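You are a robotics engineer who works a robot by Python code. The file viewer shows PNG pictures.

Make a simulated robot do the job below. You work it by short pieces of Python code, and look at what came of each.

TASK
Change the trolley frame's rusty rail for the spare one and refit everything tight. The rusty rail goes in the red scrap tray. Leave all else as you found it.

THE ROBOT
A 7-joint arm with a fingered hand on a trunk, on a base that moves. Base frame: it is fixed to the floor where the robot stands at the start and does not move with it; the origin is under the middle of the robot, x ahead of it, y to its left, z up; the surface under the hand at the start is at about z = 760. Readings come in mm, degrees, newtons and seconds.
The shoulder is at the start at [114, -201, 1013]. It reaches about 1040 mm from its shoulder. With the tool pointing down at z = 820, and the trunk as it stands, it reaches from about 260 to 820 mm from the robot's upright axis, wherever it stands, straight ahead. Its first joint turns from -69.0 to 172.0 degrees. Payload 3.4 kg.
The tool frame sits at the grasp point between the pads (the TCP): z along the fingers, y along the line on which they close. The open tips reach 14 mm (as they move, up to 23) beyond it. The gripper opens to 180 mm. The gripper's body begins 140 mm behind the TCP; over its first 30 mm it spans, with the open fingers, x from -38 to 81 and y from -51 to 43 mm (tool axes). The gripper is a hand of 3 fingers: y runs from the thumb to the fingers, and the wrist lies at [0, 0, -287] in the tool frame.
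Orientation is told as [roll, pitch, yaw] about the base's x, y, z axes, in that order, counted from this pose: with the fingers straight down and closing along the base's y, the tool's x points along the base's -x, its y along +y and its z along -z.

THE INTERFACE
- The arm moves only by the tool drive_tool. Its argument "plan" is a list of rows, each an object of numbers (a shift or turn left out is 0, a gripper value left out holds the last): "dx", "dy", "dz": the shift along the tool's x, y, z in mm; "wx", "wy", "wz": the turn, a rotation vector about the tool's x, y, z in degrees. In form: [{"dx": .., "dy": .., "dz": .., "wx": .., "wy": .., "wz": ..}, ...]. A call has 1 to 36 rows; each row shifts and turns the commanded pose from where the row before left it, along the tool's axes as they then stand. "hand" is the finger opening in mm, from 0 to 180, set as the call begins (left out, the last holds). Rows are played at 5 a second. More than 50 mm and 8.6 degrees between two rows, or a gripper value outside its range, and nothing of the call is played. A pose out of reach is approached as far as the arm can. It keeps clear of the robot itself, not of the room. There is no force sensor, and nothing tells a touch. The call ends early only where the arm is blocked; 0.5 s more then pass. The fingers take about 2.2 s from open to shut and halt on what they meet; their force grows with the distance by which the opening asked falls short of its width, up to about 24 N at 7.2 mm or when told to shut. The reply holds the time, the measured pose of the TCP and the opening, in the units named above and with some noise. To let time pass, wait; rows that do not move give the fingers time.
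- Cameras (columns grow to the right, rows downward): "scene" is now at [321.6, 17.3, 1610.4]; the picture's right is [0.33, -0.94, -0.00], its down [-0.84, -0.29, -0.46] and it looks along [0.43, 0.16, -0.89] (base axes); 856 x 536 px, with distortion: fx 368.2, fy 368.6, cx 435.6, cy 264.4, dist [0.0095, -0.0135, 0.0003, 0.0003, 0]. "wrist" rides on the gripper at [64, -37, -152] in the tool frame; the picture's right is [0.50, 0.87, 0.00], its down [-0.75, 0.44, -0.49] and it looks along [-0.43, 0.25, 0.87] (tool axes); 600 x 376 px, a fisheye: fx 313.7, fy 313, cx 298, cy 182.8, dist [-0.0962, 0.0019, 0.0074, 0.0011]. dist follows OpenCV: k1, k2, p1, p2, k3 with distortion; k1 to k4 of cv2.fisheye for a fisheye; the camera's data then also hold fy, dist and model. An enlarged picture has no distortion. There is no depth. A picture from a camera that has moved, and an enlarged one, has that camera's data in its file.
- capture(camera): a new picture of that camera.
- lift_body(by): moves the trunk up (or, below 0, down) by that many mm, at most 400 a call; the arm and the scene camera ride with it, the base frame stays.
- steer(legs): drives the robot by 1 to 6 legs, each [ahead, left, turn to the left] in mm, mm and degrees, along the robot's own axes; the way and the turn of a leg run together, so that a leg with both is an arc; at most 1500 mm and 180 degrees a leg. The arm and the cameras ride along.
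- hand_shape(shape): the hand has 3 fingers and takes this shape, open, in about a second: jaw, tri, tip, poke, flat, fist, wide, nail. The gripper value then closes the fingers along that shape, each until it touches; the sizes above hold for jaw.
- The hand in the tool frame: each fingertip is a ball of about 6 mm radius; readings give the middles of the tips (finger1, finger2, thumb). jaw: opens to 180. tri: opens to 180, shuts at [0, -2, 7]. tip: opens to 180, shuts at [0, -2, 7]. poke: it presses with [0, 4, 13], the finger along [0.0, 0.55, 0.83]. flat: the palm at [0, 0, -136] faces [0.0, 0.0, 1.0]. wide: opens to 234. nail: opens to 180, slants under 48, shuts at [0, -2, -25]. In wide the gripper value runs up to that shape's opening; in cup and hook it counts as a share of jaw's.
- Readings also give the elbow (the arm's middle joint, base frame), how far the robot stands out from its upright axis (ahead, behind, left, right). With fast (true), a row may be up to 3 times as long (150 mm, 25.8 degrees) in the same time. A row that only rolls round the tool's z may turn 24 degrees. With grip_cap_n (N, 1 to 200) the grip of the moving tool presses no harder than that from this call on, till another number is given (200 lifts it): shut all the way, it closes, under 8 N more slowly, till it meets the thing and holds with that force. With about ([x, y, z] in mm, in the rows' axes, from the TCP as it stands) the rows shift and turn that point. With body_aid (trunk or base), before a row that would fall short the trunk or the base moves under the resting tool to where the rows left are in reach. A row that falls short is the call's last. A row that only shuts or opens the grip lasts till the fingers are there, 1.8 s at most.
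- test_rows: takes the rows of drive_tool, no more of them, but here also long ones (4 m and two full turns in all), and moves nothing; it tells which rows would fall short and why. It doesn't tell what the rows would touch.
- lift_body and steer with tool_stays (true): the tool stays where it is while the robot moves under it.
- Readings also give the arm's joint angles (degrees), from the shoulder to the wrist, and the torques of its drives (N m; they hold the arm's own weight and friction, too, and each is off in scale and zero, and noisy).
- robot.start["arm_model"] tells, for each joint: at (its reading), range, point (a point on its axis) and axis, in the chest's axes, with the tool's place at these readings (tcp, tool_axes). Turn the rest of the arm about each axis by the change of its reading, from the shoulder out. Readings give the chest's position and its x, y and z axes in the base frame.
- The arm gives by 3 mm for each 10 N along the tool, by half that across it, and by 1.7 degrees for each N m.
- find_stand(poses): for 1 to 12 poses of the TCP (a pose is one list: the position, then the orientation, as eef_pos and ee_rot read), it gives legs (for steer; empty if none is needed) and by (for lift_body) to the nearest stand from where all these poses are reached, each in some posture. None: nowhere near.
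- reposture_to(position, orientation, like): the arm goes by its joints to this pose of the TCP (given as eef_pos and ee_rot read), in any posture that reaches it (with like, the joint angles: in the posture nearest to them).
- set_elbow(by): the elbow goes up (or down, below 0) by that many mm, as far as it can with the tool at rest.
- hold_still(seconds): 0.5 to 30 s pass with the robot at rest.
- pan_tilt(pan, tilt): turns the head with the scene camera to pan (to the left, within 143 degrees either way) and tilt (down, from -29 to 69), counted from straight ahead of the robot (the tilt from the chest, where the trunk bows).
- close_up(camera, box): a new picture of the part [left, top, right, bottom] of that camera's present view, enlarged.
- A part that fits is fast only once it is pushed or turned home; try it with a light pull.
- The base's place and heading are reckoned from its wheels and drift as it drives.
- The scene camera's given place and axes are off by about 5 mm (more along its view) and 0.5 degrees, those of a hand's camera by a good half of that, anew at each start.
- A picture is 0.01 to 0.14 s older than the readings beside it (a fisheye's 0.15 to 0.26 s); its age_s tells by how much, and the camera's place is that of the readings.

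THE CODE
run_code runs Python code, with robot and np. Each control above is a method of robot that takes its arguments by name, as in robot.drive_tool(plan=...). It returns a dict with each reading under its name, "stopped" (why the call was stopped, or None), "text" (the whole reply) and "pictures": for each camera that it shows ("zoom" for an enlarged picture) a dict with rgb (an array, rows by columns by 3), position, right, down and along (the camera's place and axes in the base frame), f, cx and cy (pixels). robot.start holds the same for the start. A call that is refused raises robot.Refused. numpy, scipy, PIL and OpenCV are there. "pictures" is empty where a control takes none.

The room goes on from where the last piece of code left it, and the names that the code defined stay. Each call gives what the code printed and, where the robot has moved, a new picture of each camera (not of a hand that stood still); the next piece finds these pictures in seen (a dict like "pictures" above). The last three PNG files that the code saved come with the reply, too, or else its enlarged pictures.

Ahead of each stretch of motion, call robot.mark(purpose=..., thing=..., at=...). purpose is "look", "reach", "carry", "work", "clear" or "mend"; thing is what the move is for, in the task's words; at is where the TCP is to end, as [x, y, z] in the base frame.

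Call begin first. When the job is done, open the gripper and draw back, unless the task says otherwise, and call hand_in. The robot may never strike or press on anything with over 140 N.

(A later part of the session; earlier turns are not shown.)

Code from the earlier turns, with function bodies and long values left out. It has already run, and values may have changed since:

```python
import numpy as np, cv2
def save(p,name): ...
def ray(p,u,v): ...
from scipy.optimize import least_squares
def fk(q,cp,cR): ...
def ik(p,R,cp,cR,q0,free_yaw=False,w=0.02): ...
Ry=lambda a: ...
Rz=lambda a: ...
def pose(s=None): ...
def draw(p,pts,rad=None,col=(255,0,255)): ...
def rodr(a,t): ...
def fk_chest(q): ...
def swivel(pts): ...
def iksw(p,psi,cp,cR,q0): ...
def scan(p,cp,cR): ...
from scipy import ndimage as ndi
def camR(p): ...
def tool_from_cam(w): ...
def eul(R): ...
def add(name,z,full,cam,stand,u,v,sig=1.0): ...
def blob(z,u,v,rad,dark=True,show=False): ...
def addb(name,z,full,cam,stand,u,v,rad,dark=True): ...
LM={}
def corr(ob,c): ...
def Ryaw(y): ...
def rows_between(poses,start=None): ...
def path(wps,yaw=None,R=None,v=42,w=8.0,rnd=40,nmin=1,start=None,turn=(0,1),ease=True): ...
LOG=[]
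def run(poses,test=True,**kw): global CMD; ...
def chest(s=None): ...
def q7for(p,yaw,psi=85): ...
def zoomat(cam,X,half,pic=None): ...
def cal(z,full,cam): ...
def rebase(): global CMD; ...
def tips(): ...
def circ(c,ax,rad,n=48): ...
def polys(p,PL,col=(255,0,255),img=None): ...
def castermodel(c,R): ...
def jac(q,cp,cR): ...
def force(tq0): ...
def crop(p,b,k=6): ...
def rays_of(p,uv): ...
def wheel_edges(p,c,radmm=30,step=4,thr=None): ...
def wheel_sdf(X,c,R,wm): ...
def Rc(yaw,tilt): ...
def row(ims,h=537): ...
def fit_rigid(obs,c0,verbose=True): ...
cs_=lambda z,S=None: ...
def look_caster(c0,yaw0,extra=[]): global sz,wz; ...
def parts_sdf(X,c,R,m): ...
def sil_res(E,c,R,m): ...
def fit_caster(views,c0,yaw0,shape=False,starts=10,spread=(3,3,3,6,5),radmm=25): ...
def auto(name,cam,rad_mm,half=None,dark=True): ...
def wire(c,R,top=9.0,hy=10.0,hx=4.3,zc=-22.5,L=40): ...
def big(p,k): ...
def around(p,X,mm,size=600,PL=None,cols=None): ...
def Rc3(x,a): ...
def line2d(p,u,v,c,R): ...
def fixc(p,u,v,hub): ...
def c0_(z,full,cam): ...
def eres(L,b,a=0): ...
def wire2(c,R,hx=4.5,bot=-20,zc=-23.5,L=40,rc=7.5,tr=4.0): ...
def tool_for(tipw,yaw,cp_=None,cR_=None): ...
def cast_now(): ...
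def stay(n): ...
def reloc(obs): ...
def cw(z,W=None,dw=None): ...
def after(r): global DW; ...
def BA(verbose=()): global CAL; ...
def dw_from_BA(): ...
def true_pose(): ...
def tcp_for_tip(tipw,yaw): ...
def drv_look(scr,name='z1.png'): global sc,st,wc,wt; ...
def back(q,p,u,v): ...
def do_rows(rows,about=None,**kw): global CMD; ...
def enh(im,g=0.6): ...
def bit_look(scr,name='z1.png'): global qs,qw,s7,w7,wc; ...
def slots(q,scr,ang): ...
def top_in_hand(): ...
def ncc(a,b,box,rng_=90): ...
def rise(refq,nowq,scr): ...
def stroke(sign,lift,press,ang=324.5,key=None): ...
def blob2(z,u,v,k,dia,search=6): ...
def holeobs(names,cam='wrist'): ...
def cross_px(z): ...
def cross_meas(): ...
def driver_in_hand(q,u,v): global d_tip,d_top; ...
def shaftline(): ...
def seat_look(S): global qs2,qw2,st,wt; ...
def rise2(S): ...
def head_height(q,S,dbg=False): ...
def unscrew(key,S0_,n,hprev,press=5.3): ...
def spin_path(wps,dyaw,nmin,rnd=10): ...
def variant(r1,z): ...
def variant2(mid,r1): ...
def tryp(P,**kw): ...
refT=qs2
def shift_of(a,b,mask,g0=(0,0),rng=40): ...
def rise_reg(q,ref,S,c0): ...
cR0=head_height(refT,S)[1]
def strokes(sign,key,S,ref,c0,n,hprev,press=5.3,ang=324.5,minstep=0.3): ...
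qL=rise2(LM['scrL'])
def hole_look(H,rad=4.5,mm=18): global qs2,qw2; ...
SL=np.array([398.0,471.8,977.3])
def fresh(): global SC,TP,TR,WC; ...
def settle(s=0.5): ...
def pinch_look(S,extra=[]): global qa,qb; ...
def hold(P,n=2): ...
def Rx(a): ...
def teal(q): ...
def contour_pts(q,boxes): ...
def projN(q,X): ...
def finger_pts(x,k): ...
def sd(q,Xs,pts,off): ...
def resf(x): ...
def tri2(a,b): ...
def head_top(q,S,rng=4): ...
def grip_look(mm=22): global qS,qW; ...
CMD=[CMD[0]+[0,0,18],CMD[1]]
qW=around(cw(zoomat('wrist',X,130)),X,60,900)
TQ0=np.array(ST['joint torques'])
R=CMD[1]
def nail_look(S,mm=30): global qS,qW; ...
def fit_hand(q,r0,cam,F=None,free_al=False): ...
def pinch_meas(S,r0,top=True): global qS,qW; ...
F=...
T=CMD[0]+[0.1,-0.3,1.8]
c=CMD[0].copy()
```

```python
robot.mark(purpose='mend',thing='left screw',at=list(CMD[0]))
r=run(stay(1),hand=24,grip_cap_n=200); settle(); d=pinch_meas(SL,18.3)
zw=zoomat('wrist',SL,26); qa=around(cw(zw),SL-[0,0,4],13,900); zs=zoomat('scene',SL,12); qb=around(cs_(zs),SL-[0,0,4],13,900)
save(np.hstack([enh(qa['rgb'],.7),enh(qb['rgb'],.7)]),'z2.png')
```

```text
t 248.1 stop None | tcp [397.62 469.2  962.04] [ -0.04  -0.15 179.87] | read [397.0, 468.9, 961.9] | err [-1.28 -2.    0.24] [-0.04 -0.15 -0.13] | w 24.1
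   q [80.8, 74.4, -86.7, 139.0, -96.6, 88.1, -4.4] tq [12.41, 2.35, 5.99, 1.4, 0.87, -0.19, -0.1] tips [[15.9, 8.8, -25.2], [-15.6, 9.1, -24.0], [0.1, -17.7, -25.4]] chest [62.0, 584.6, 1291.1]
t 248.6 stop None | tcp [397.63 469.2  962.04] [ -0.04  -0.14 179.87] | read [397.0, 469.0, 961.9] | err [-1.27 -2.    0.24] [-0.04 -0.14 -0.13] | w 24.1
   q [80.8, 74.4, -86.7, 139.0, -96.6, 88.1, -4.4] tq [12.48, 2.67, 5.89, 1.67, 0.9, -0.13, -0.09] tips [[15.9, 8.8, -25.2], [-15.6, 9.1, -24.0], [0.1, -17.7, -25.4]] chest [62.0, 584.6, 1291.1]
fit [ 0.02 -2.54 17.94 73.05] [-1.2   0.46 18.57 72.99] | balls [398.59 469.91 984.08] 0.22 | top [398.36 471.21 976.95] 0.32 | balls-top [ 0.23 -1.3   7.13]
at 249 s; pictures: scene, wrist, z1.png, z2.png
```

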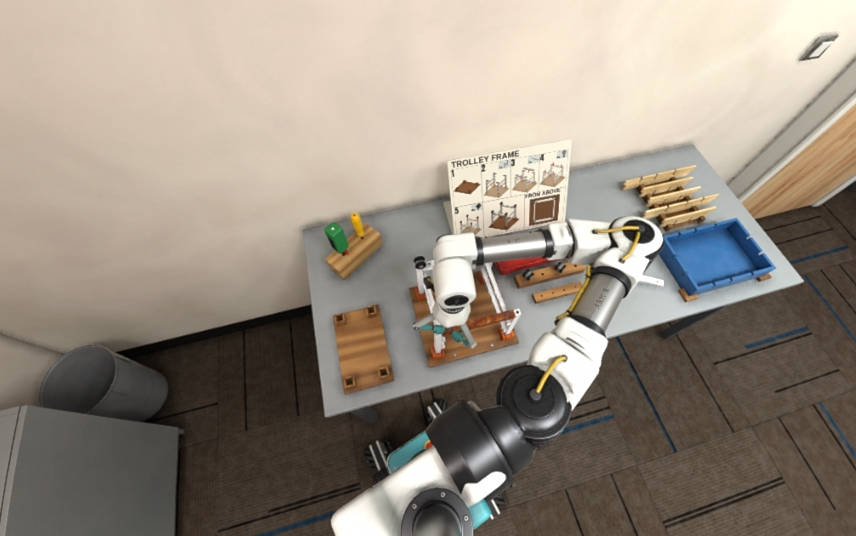

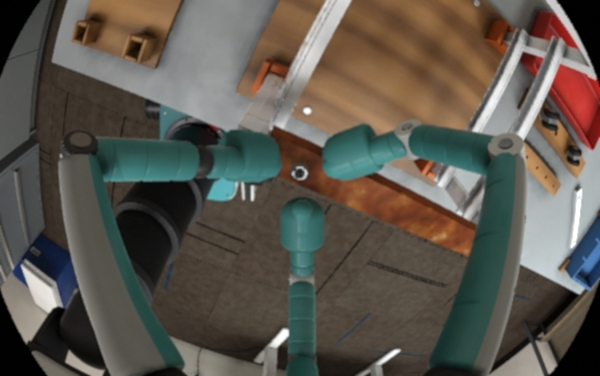

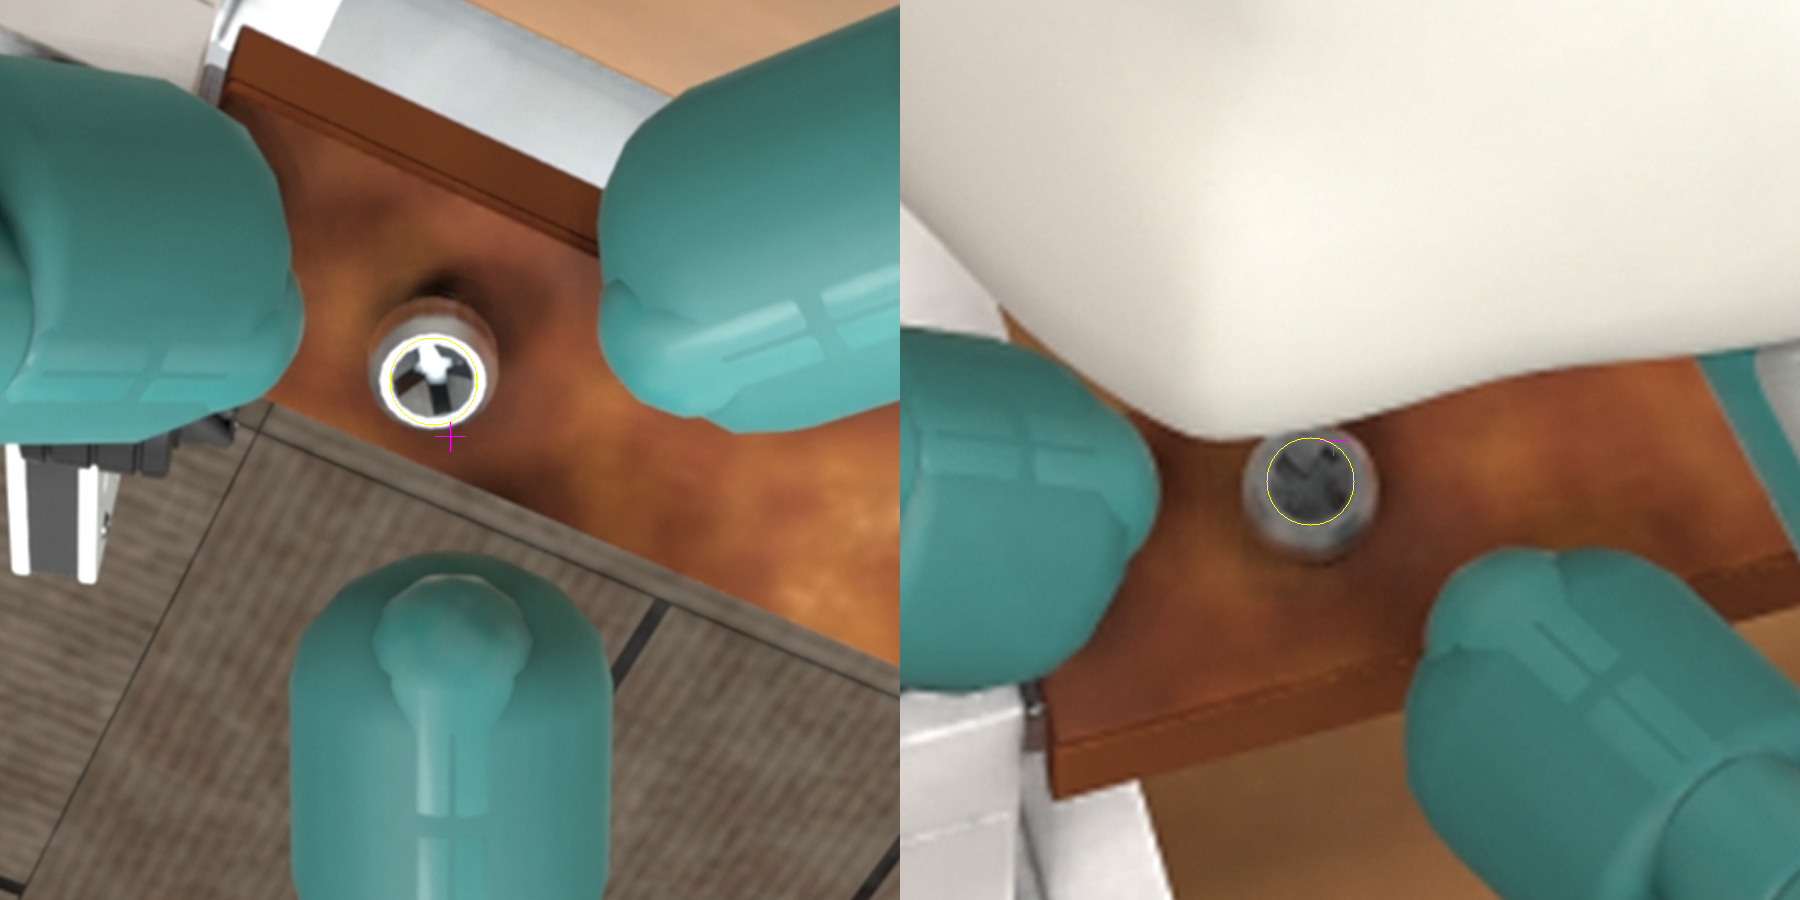

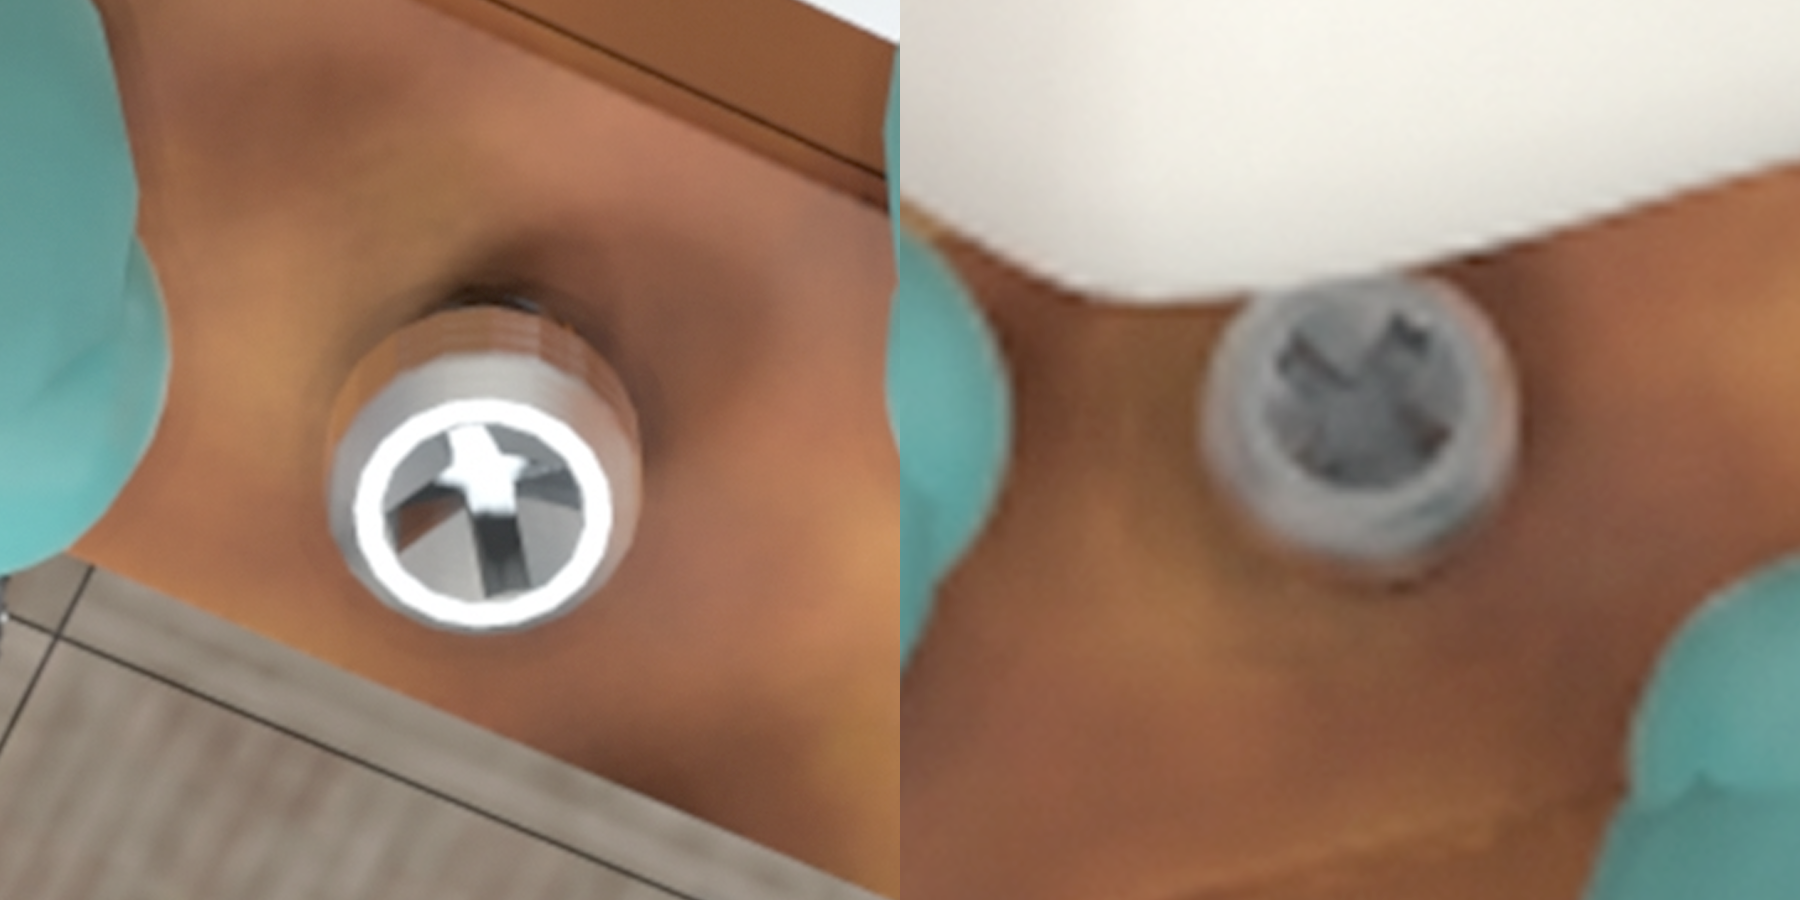

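```python
qn=rise2(LM['scrL']); qr=rise2(LM['scrR'])
yy,xx=np.mgrid[:800,:800]; c0=np.array([408,355.]); rr=np.hypot(xx-c0[0],yy-c0[1])
ok=(teal(qn)<-0.03)&(qn['rgb'].min(2)<150); ok=ndi.binary_erosion(ok,iterations=25,border_value=0)
s0=shift_of(qL['rgb'],qn['rgb'],ok&(rr>190)&(yy<700)); s1=shift_of(qL['rgb'],qn['rgb'],(rr<120)&(yy>300),g0=s0,rng=16); print(s0,s1,(s1-s0)/28.6)
print('right',rise_reg(qr,refT,LM['scrR'],cR0))
save(np.hstack([enh(q['rgb'],.8)[100:700,100:700] for q in (qL,qn,qr)]),'z1.png')
for i,l in enumerate(LOG):
    if 80<l[0]<150: print(i,l[0],np.round(l[1],1),np.round(l[4],1),l[5][6],l[6][6])
```

```text
[ 5.45 17.9 ] [ 2.49 -4.85] [-0.1 -0.8]
right (4.46, 0.42, array([-7.1,  4. ]))
29 84.5 [ 394.3  470.4 1121.2] [ 393.3  468.4 1117.1] 131.0 -0.14
30 87.8 [ 394.6  474.2 1122.1] [ 394.   473.1 1117.1] -156.7 -0.13
31 95.6 [ 394.1  474.7 1123.1] [ 394.   473.1 1118.7] -156.6 -0.12
32 103.3 [ 396.2  475.2 1119.2] [ 394.   473.1 1119.6] -157.6 -0.14
33 104.6 [ 392.   466.  1129.8] [ 391.9  467.  1129.6] -158.0 -0.15
34 106.4 [ 395.8  472.1 1123.2] [ 397.1  472.2 1120.1] -158.0 -0.14
35 114.3 [ 396.5  472.5 1123.5] [ 397.1  472.2 1119.6] -158.4 -0.14
36 118.3 [ 399.1  469.2 1123.7] [ 399.4  470.5 1123.2] 135.6 -0.06
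37 122.2 [ 396.5  473.5 1122.4] [ 397.1  472.2 1117.8] -158.9 -0.15
38 130.0 [ 396.9  473.2 1123.2] [ 397.1  472.2 1117.7] -158.7 -0.12
39 137.9 [ 396.9  473.2 1123.1] [ 397.1  472.2 1117.9] -158.9 -0.09
40 145.7 [ 397.4  471.2 1124.1] [ 397.1  472.2 1117.8] -158.9 -0.12
41 147.2 [ 395.6  471.7 1142.3] [ 397.1  472.2 1141.8] -158.8 -0.04
42 149.2 [ 397.6  471.8 1141.6] [ 397.1  472.2 1141.8] -161.5 -0.08
at 249 s; pictures: z1.png
```

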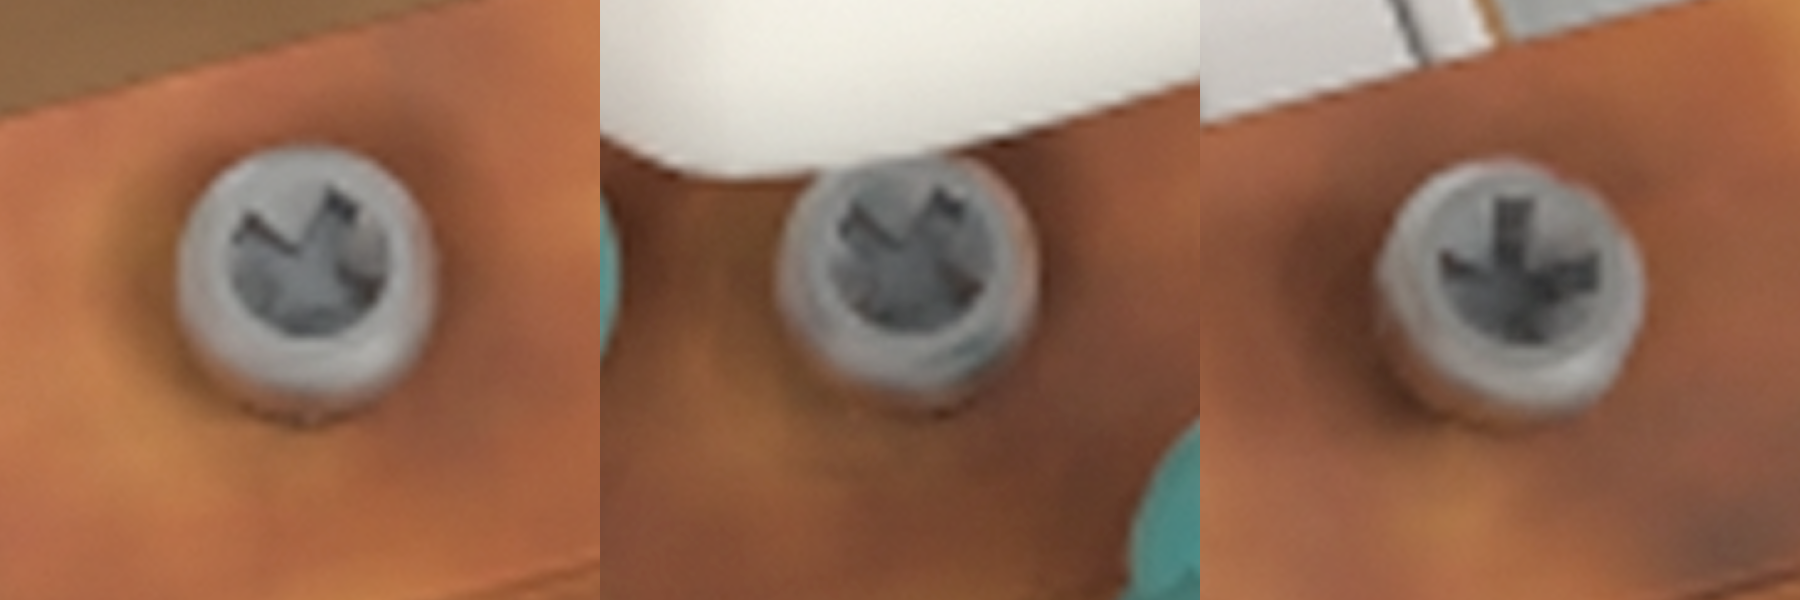

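```python
T=np.array([398.9,471.9,954.6])
robot.mark(purpose='mend',thing='left screw',at=list(T))
P=spin_path([T+[0,0,6]],-145,7); Rn=P[-1][1]
r=run(hold(P+[(T+[0,0,2],Rn),(T,Rn)],3),fast=True,hand=20); print(force(TQ0))
d=pinch_meas(SL,16.3)
```

```text
t 251.7 stop None | tcp [397.59 469.5  955.59] [ 0.14  0.36 34.95] | read [397.7, 469.0, 954.7] | err [-1.31 -2.4   0.99] [ 0.14  0.36 -0.05] | w 19.4
   q [76.9, 74.0, -83.6, 138.6, -97.7, 88.5, 140.4] tq [12.84, 3.12, 6.18, 1.47, 0.95, -0.1, -0.12] tips [[13.8, 8.4, -24.7], [-14.2, 8.1, -25.3], [-0.1, -15.8, -25.1]] chest [61.7, 584.2, 1288.6]
[-0.43 -0.22  1.18]
fit [ 0.02 -2.64 16.03 73.  ] [-1.76  0.76 16.07 73.02] | balls [398.79 470.64 973.86] 0.75 | top [398.46 471.09 974.49] 0.65 | balls-top [ 0.33 -0.45 -0.63]
at 252 s; pictures: scene, wrist, z1.png
```

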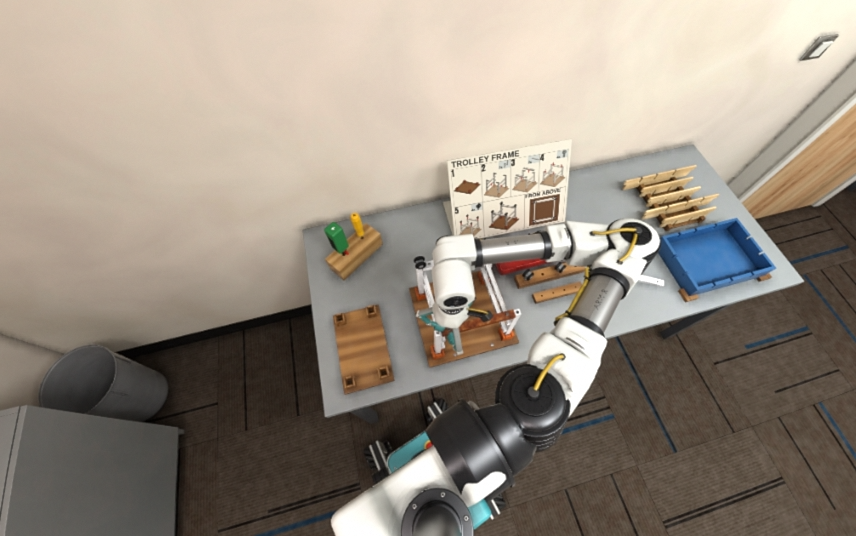

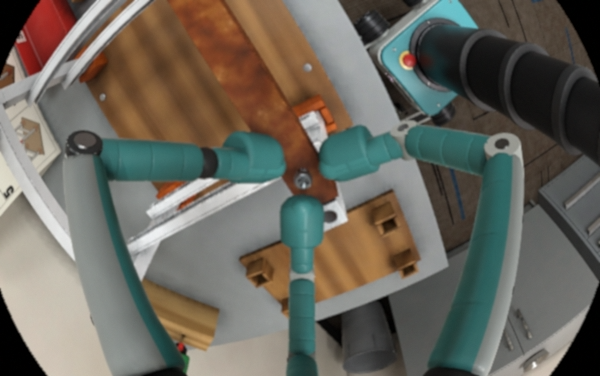

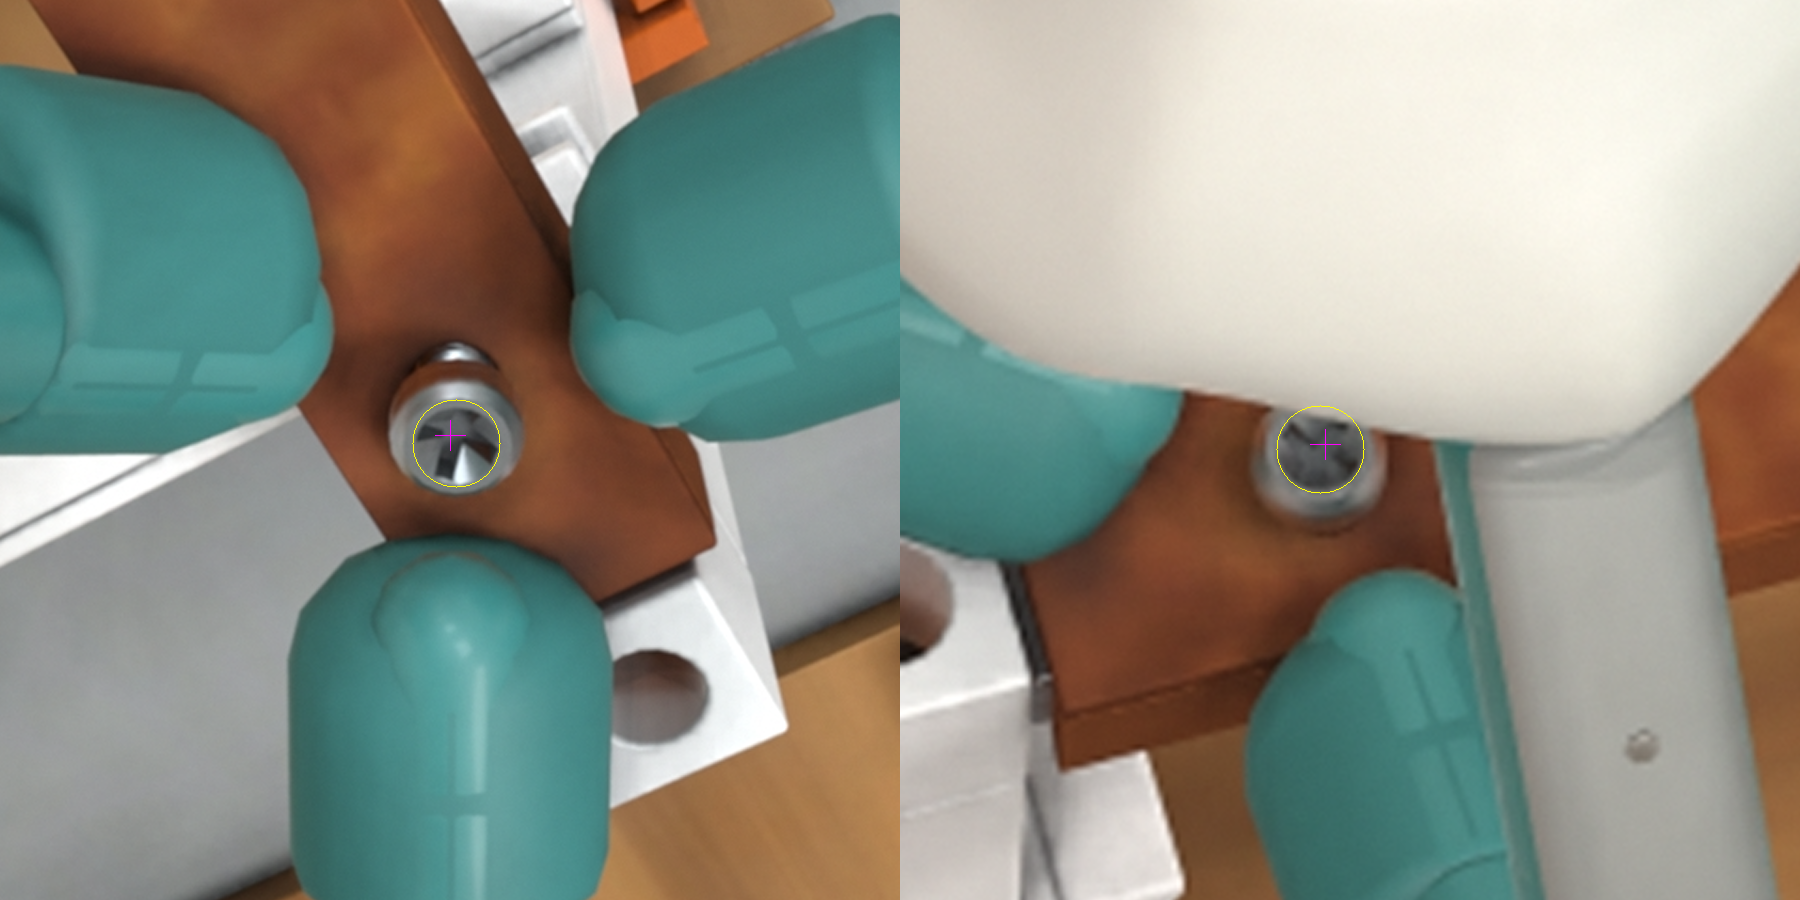

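```python
T=CMD[0]+[0,0.2,-1.3]; Rn=CMD[1]
robot.mark(purpose='work',thing='left screw',at=list(T))
r=run([(T,Rn)],hand=0,grip_cap_n=6); r=run(stay(4)); print(force(TQ0)); nail_look(SL,14); A=qW['rgb'].copy()
r=do_rows([dict(wz=-w) for w in (8,16,22,22,14,8,0,0)]); after(r); print(force(TQ0)); nail_look(SL,14)
save(np.hstack([enh(A,.8),enh(qW['rgb'],.8)]),'z1.png')
```

```text
t 252.5 stop None | tcp [397.62 469.83 955.53] [ 0.12  0.31 34.95] | read [397.7, 469.4, 954.6] | err [-1.28 -2.27  2.23] [ 0.12  0.31 -0.05] | w 2.8
   q [76.8, 73.9, -83.6, 138.6, -97.8, 88.5, 140.5] tq [11.8, 3.45, 5.34, 1.87, 1.08, -0.28, -0.14] tips [[8.8, 5.4, -24.4], [-7.9, 4.1, -23.4], [0.0, -8.1, -23.7]] chest [61.6, 584.1, 1288.6]
t 253.5 stop None | tcp [397.97 470.8  953.59] [ 0.25  0.42 35.06] | read [396.4, 470.7, 954.0] | err [-0.93 -1.3   0.29] [0.25 0.42 0.06] | w 5.0
   q [76.8, 73.9, -83.6, 138.6, -97.9, 88.4, 140.5] tq [11.94, 3.86, 5.64, 1.83, 1.02, -0.15, -0.1] tips [[7.3, 3.7, -26.6], [-6.8, 4.1, -26.0], [0.1, -7.7, -26.7]] chest [61.7, 584.1, 1288.6]
[-1.13 -0.06 -0.65]
t 255.2 stop None | tcp [399.56 472.12 954.6 ] [  0.23   0.05 124.88] | read [397.8, 472.4, 953.9] | err [0.66 0.02 1.3 ] [ 0.23  0.05 -0.12] | w 4.2
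   q [79.5, 73.7, -86.8, 138.6, -98.0, 87.6, 51.0] tq [12.25, 2.99, 5.17, 2.05, 1.26, 0.29, -0.13] tips [[5.8, 3.0, -26.0], [-6.3, 2.2, -25.7], [0.1, -7.7, -26.7]] chest [61.1, 584.5, 1290.7]
[-1.96 -1.44 -0.06]
at 255 s; pictures: scene, wrist, z1.png
```

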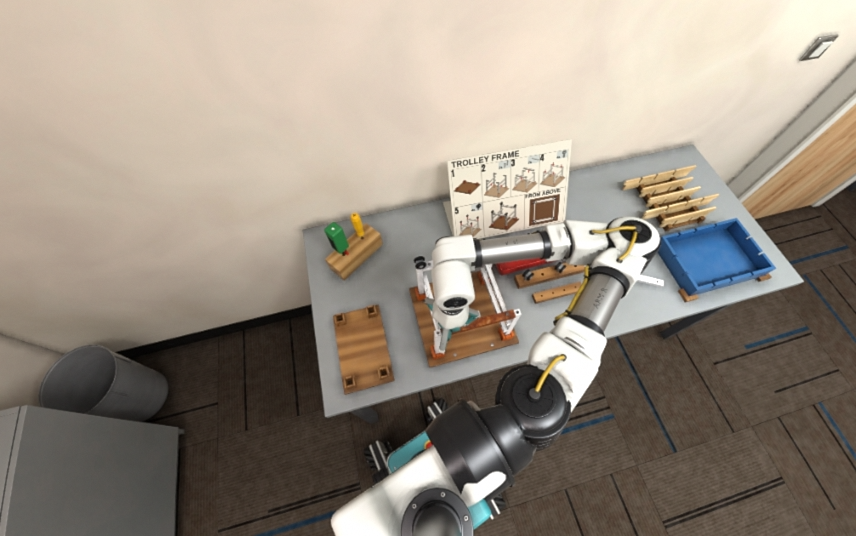

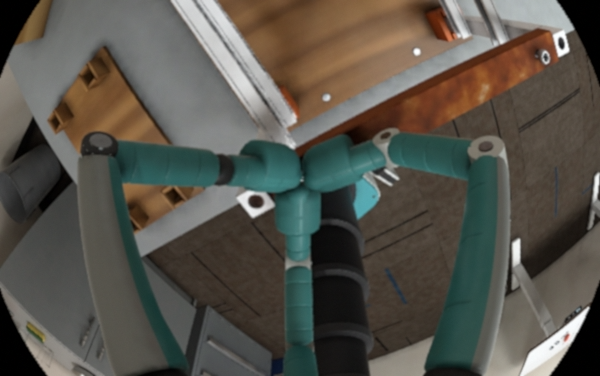

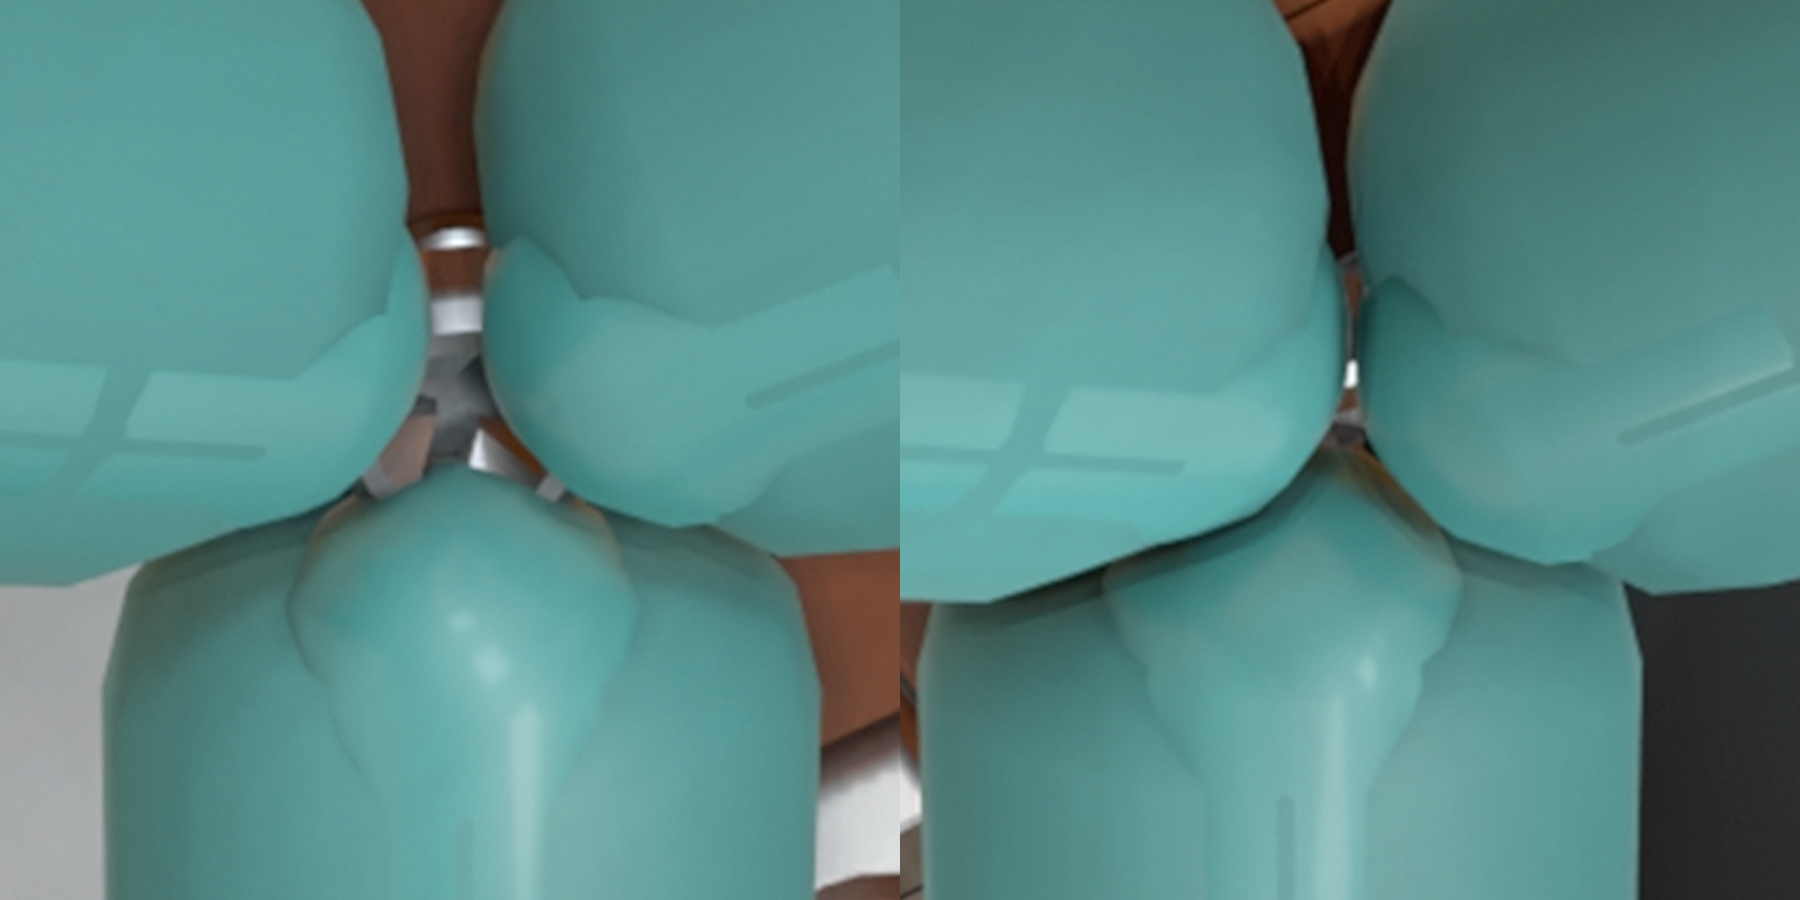

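```python
robot.mark(purpose='mend',thing='left screw',at=list(CMD[0]))
r=run(stay(1),hand=17); settle(); print(force(TQ0))
zw=zoomat('wrist',SL,34); qa=around(cw(zw),SL-[0,0,3],14,900); hw=head_top(qa,SL)
print(fit_hand(qa,14.8,'wrist'),hw)
z2=zoomat('wrist',LM['scrR'],12); qb=around(cw(z2),LM['scrR']+[0,0,2],14,900)
save(np.hstack([enh(qa['rgb'],.75),enh(qb['rgb'],.75)]),'z1.png')
```

```text
t 256.4 stop None | tcp [397.37 472.03 954.26] [  0.28   0.02 124.59] | read [397.7, 470.8, 954.6] | err [-1.53 -0.07  0.96] [ 0.28  0.02 -0.41] | w 17.2
   q [79.4, 73.8, -86.8, 138.7, -98.0, 87.6, 51.2] tq [12.74, 3.15, 5.92, 1.87, 0.67, -0.22, -0.08] tips [[12.0, 6.0, -25.6], [-13.4, 6.9, -25.6], [-0.1, -15.0, -25.5]] chest [60.6, 584.2, 1290.8]
t 256.9 stop None | tcp [397.56 472.09 954.33] [  0.25   0.03 124.57] | read [397.9, 470.9, 954.6] | err [-1.34 -0.01  1.03] [ 0.25  0.03 -0.43] | w 17.2
   q [79.4, 73.8, -86.8, 138.7, -98.0, 87.6, 51.2] tq [12.5, 2.43, 5.78, 1.41, 0.72, -0.13, -0.07] tips [[12.0, 6.0, -25.6], [-12.0, 7.8, -25.7], [-0.1, -15.0, -25.5]] chest [60.6, 584.2, 1290.8]
[-0.17 -0.08 -0.92]
(array([439.44, 468.7 ]), array([-0.21, -2.48, 14.4 , 74.06])) [452.91 484.43]
at 257 s; pictures: scene, wrist, z1.png
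```

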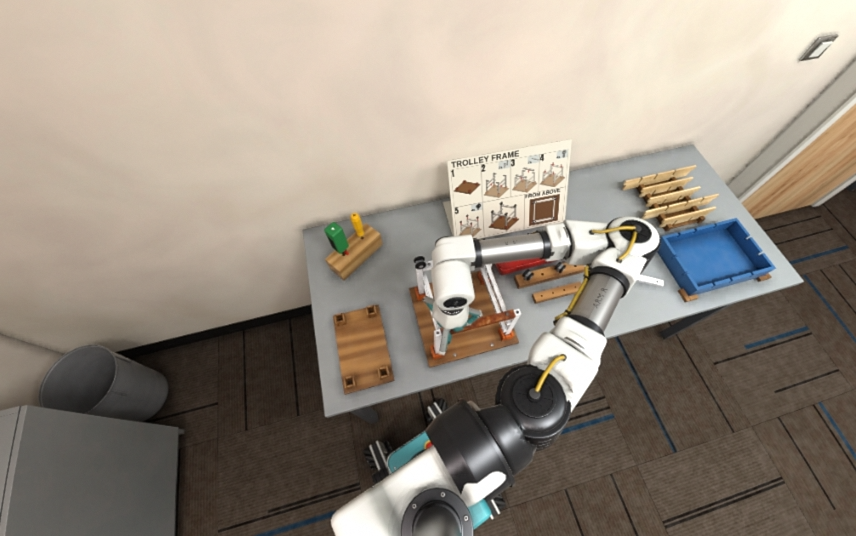

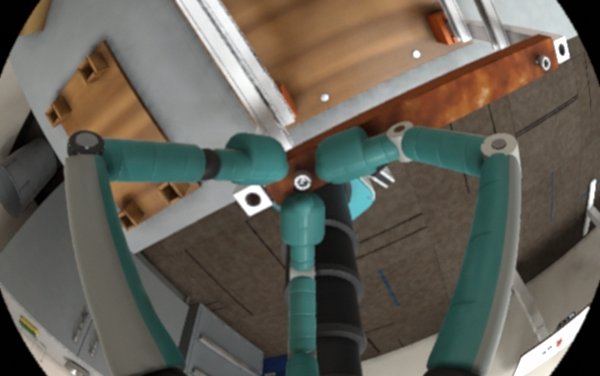

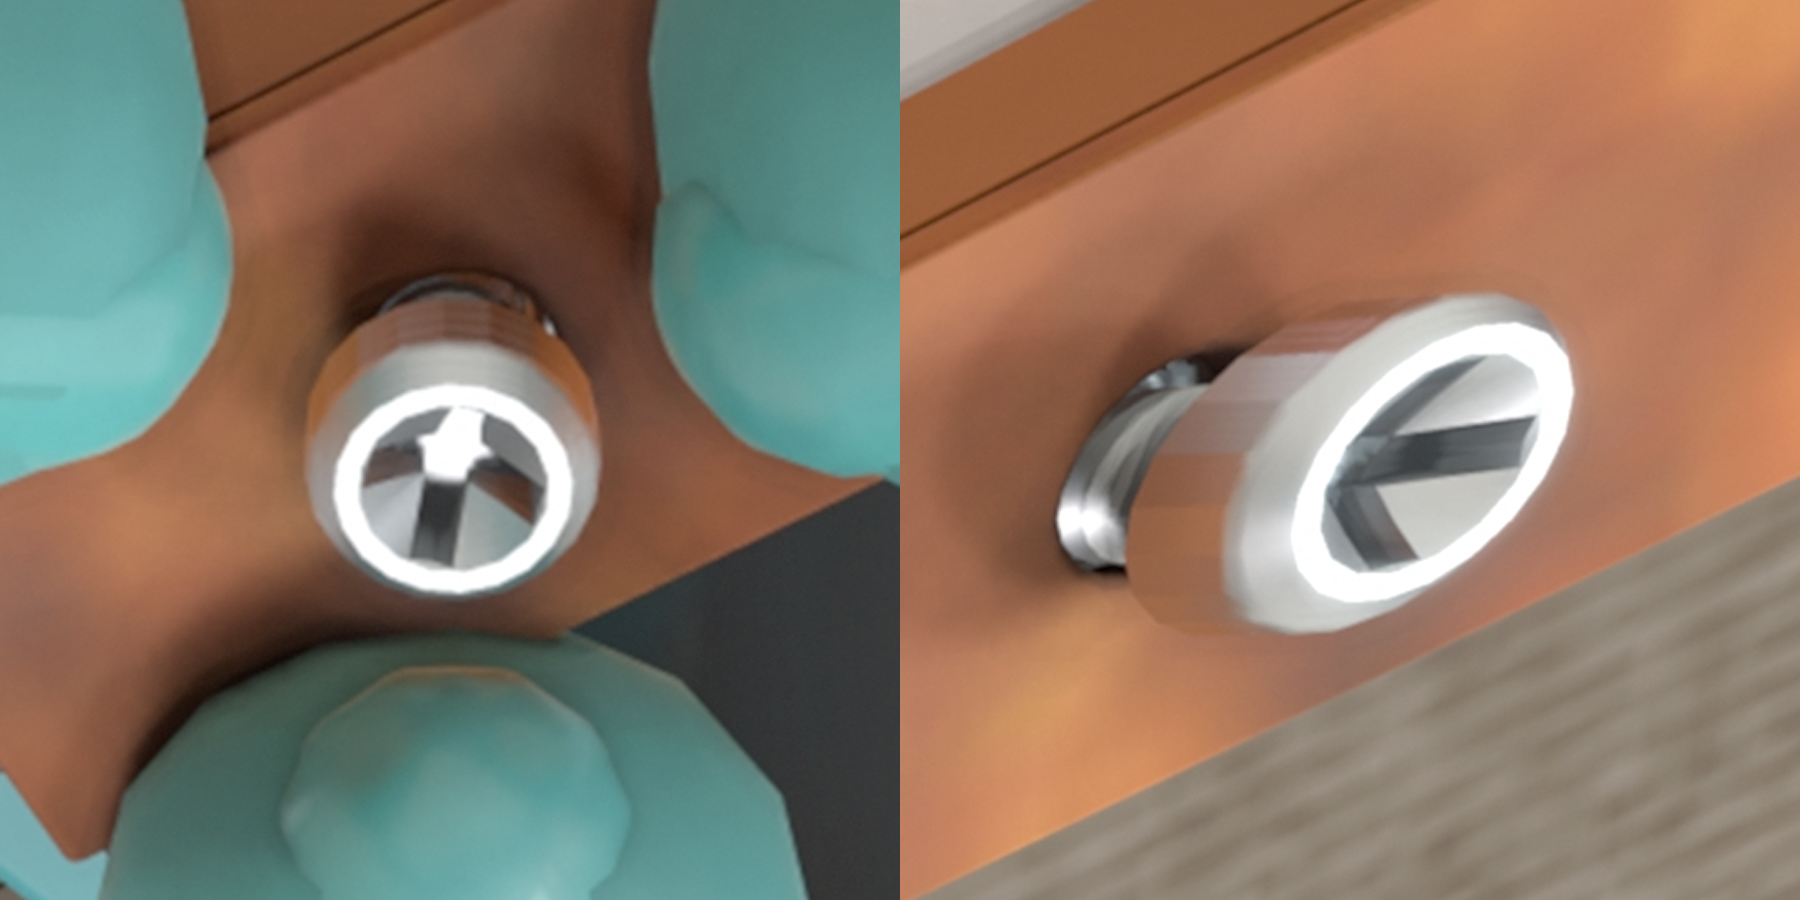

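```python
def bp(q,pts,z):
    out=[]
    for u,v in pts:
        o,d=ray(q,u,v); out.append(o+d*(z-o[2])/d[2])
    return np.array(out)
def circfit(P,r=None):
    f=lambda x:np.hypot(P[:,0]-x[0],P[:,1]-x[1])-(r or x[2])
    return least_squares(f,np.r_[P[:,:2].mean(0),3]).x
ZR=968.2
hR_=bp(qb,[(1057-900,522),(1062-900,552),(1085-900,571),(1120-900,572),(1068-900,470),(1095-900,425),(1135-900,382),(1180-900,357),(1230-900,347)],ZR); cR_=circfit(hR_); print('right hole',cR_)
hL_=bp(qa,[(378,308),(405,286),(440,274),(480,274),(520,290),(548,315),(558,335)],ZR); cL_=circfit(hL_); print('left hole',cL_,circfit(hL_,cR_[2]))
for nm,q_,uv,c in (('R',qb,(1432-900,462),cR_),('L',qa,(453,489),cL_),('L2',qa,(453,489),circfit(hL_,cR_[2]))):
    o,d=ray(q_,*uv); t=((c[:2]-o[:2])@d[:2])/(d[:2]@d[:2]); X=o+t*d; print(nm,'top over rail',X[2]-ZR,'side',X[:2]-c[:2])
```

```text
right hole [409.07 310.67   3.18]
left hole [397.6  471.56   3.35] [397.77 471.43   3.  ]
R top over rail 7.977395817230217 side [-0.27  0.12]
L top over rail 8.10751436636076 side [0.12 0.29]
L2 top over rail 8.4729590457423 side [0.14 0.33]
at 257 s; pictures: none, as the robot has not moved
```

```python
Rn=CMD[1]; T=CMD[0]+Rn@[0.2,0.35,0]+[0,0,-2.6]
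robot.mark(purpose='reach',thing='left screw',at=list(T))
r=run([((CMD[0]+T)/2,Rn),(T,Rn),(T,Rn),(T,Rn)],hand=13); print(force(TQ0))
def wlook(mm=14):
    X=TP+TR@[0,0,-22]; return around(cw(zoomat('wrist',X,mm*2.5)),X,mm,640)
q1=wlook(); r=run(stay(3),hand=0,grip_cap_n=5); settle(); print(force(TQ0)); q2=wlook()
save(np.hstack([enh(q['rgb'],.75) for q in (q1,q2)]),'z1.png')
```

```text
t 258.3 stop None | tcp [396.78 470.02 952.63] [  0.1    0.03 124.57] | read [396.8, 470.9, 952.8] | err [-1.95 -1.72  1.93] [ 0.1   0.03 -0.43] | w 13.3
   q [79.3, 74.0, -86.8, 138.7, -98.2, 87.4, 51.0] tq [11.55, 3.16, 4.81, 1.38, 0.13, -0.4, -0.1] tips [[11.0, 6.5, -24.9], [-12.0, 7.8, -25.7], [-0.1, -11.3, -26.0]] chest [60.6, 584.1, 1290.3]
[ 0.56  0.74 -6.41]
t 259.4 stop None | tcp [399.09 471.17 952.25] [  0.17  -0.04 124.64] | read [397.4, 470.2, 952.1] | err [ 0.36 -0.57  1.55] [ 0.17 -0.04 -0.36] | w 6.9
   q [79.2, 73.9, -86.9, 138.6, -98.2, 87.4, 51.0] tq [10.37, 2.82, 4.16, 1.8, 0.79, 0.1, -0.07] tips [[8.3, 4.6, -25.0], [-8.4, 5.9, -25.0], [-0.3, -8.3, -26.4]] chest [61.0, 584.5, 1290.3]
t 259.9 stop None | tcp [399.07 471.15 952.26] [  0.18  -0.03 124.64] | read [397.4, 470.2, 952.1] | err [ 0.34 -0.59  1.56] [ 0.18 -0.03 -0.36] | w 6.6
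   q [79.2, 73.9, -86.9, 138.6, -98.2, 87.4, 51.0] tq [10.7, 3.15, 4.43, 1.75, 0.77, 0.09, -0.09] tips [[8.3, 4.6, -25.0], [-8.4, 5.9, -25.0], [-0.3, -8.3, -26.4]] chest [61.0, 584.5, 1290.3]
[-1.39 -0.81 -4.97]
at 260 s; pictures: scene, wrist, z1.png
```

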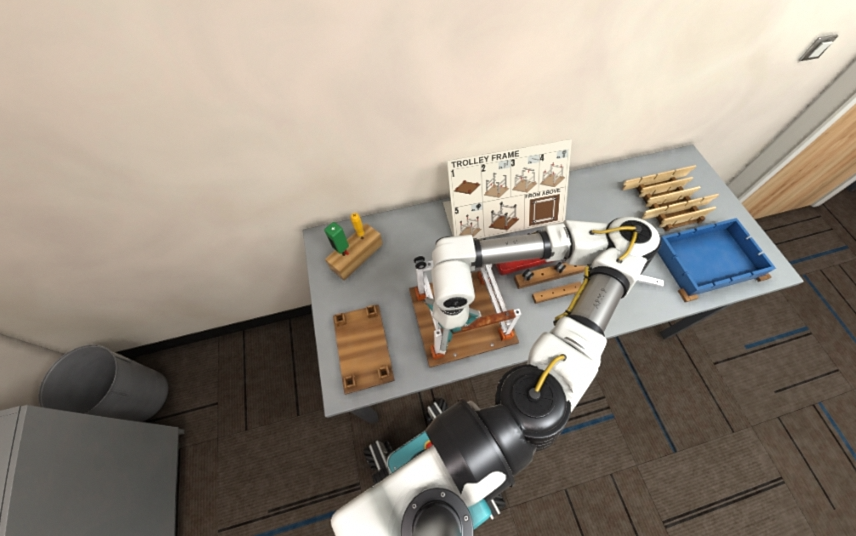

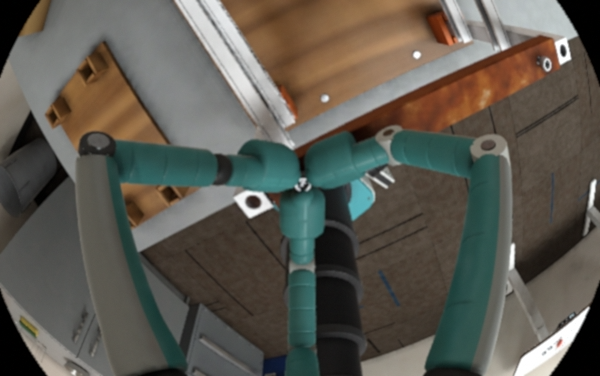

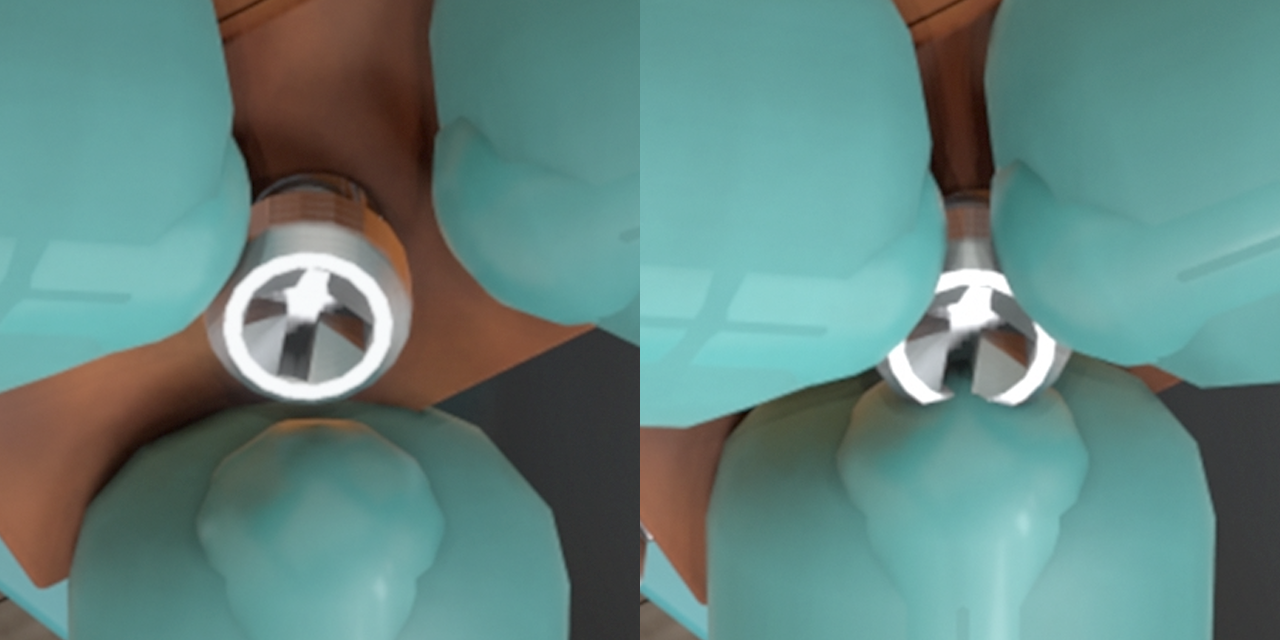

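```python
robot.mark(purpose='work',thing='left screw',at=list(CMD[0]+[0,0,1.6]))
r=do_rows([dict(dz=-1.6)]+[dict(wz=-w) for w in (8,16,16,0,0,0)]); after(r); print(force(TQ0)); q3=wlook()
save(np.hstack([enh(q['rgb'],.75) for q in (q2,q3)]),'z1.png')
```

```text
t 261.4 stop None | tcp [398.22 471.75 952.2 ] [  0.42  -0.2  164.75] | read [396.5, 469.3, 952.8] | err [-0.51  0.02 -0.1 ] [ 0.42 -0.2  -0.25] | w 6.3
   q [78.6, 73.8, -86.0, 138.5, -98.1, 87.9, 10.9] tq [12.44, 4.01, 5.6, 1.95, 0.68, 0.3, -0.06] tips [[7.5, 4.6, -25.0], [-8.4, 3.5, -25.3], [-0.3, -8.3, -26.4]] chest [62.2, 584.0, 1290.3]
[-0.24 -1.65 -0.47]
at 261 s; pictures: scene, wrist, z1.png
```

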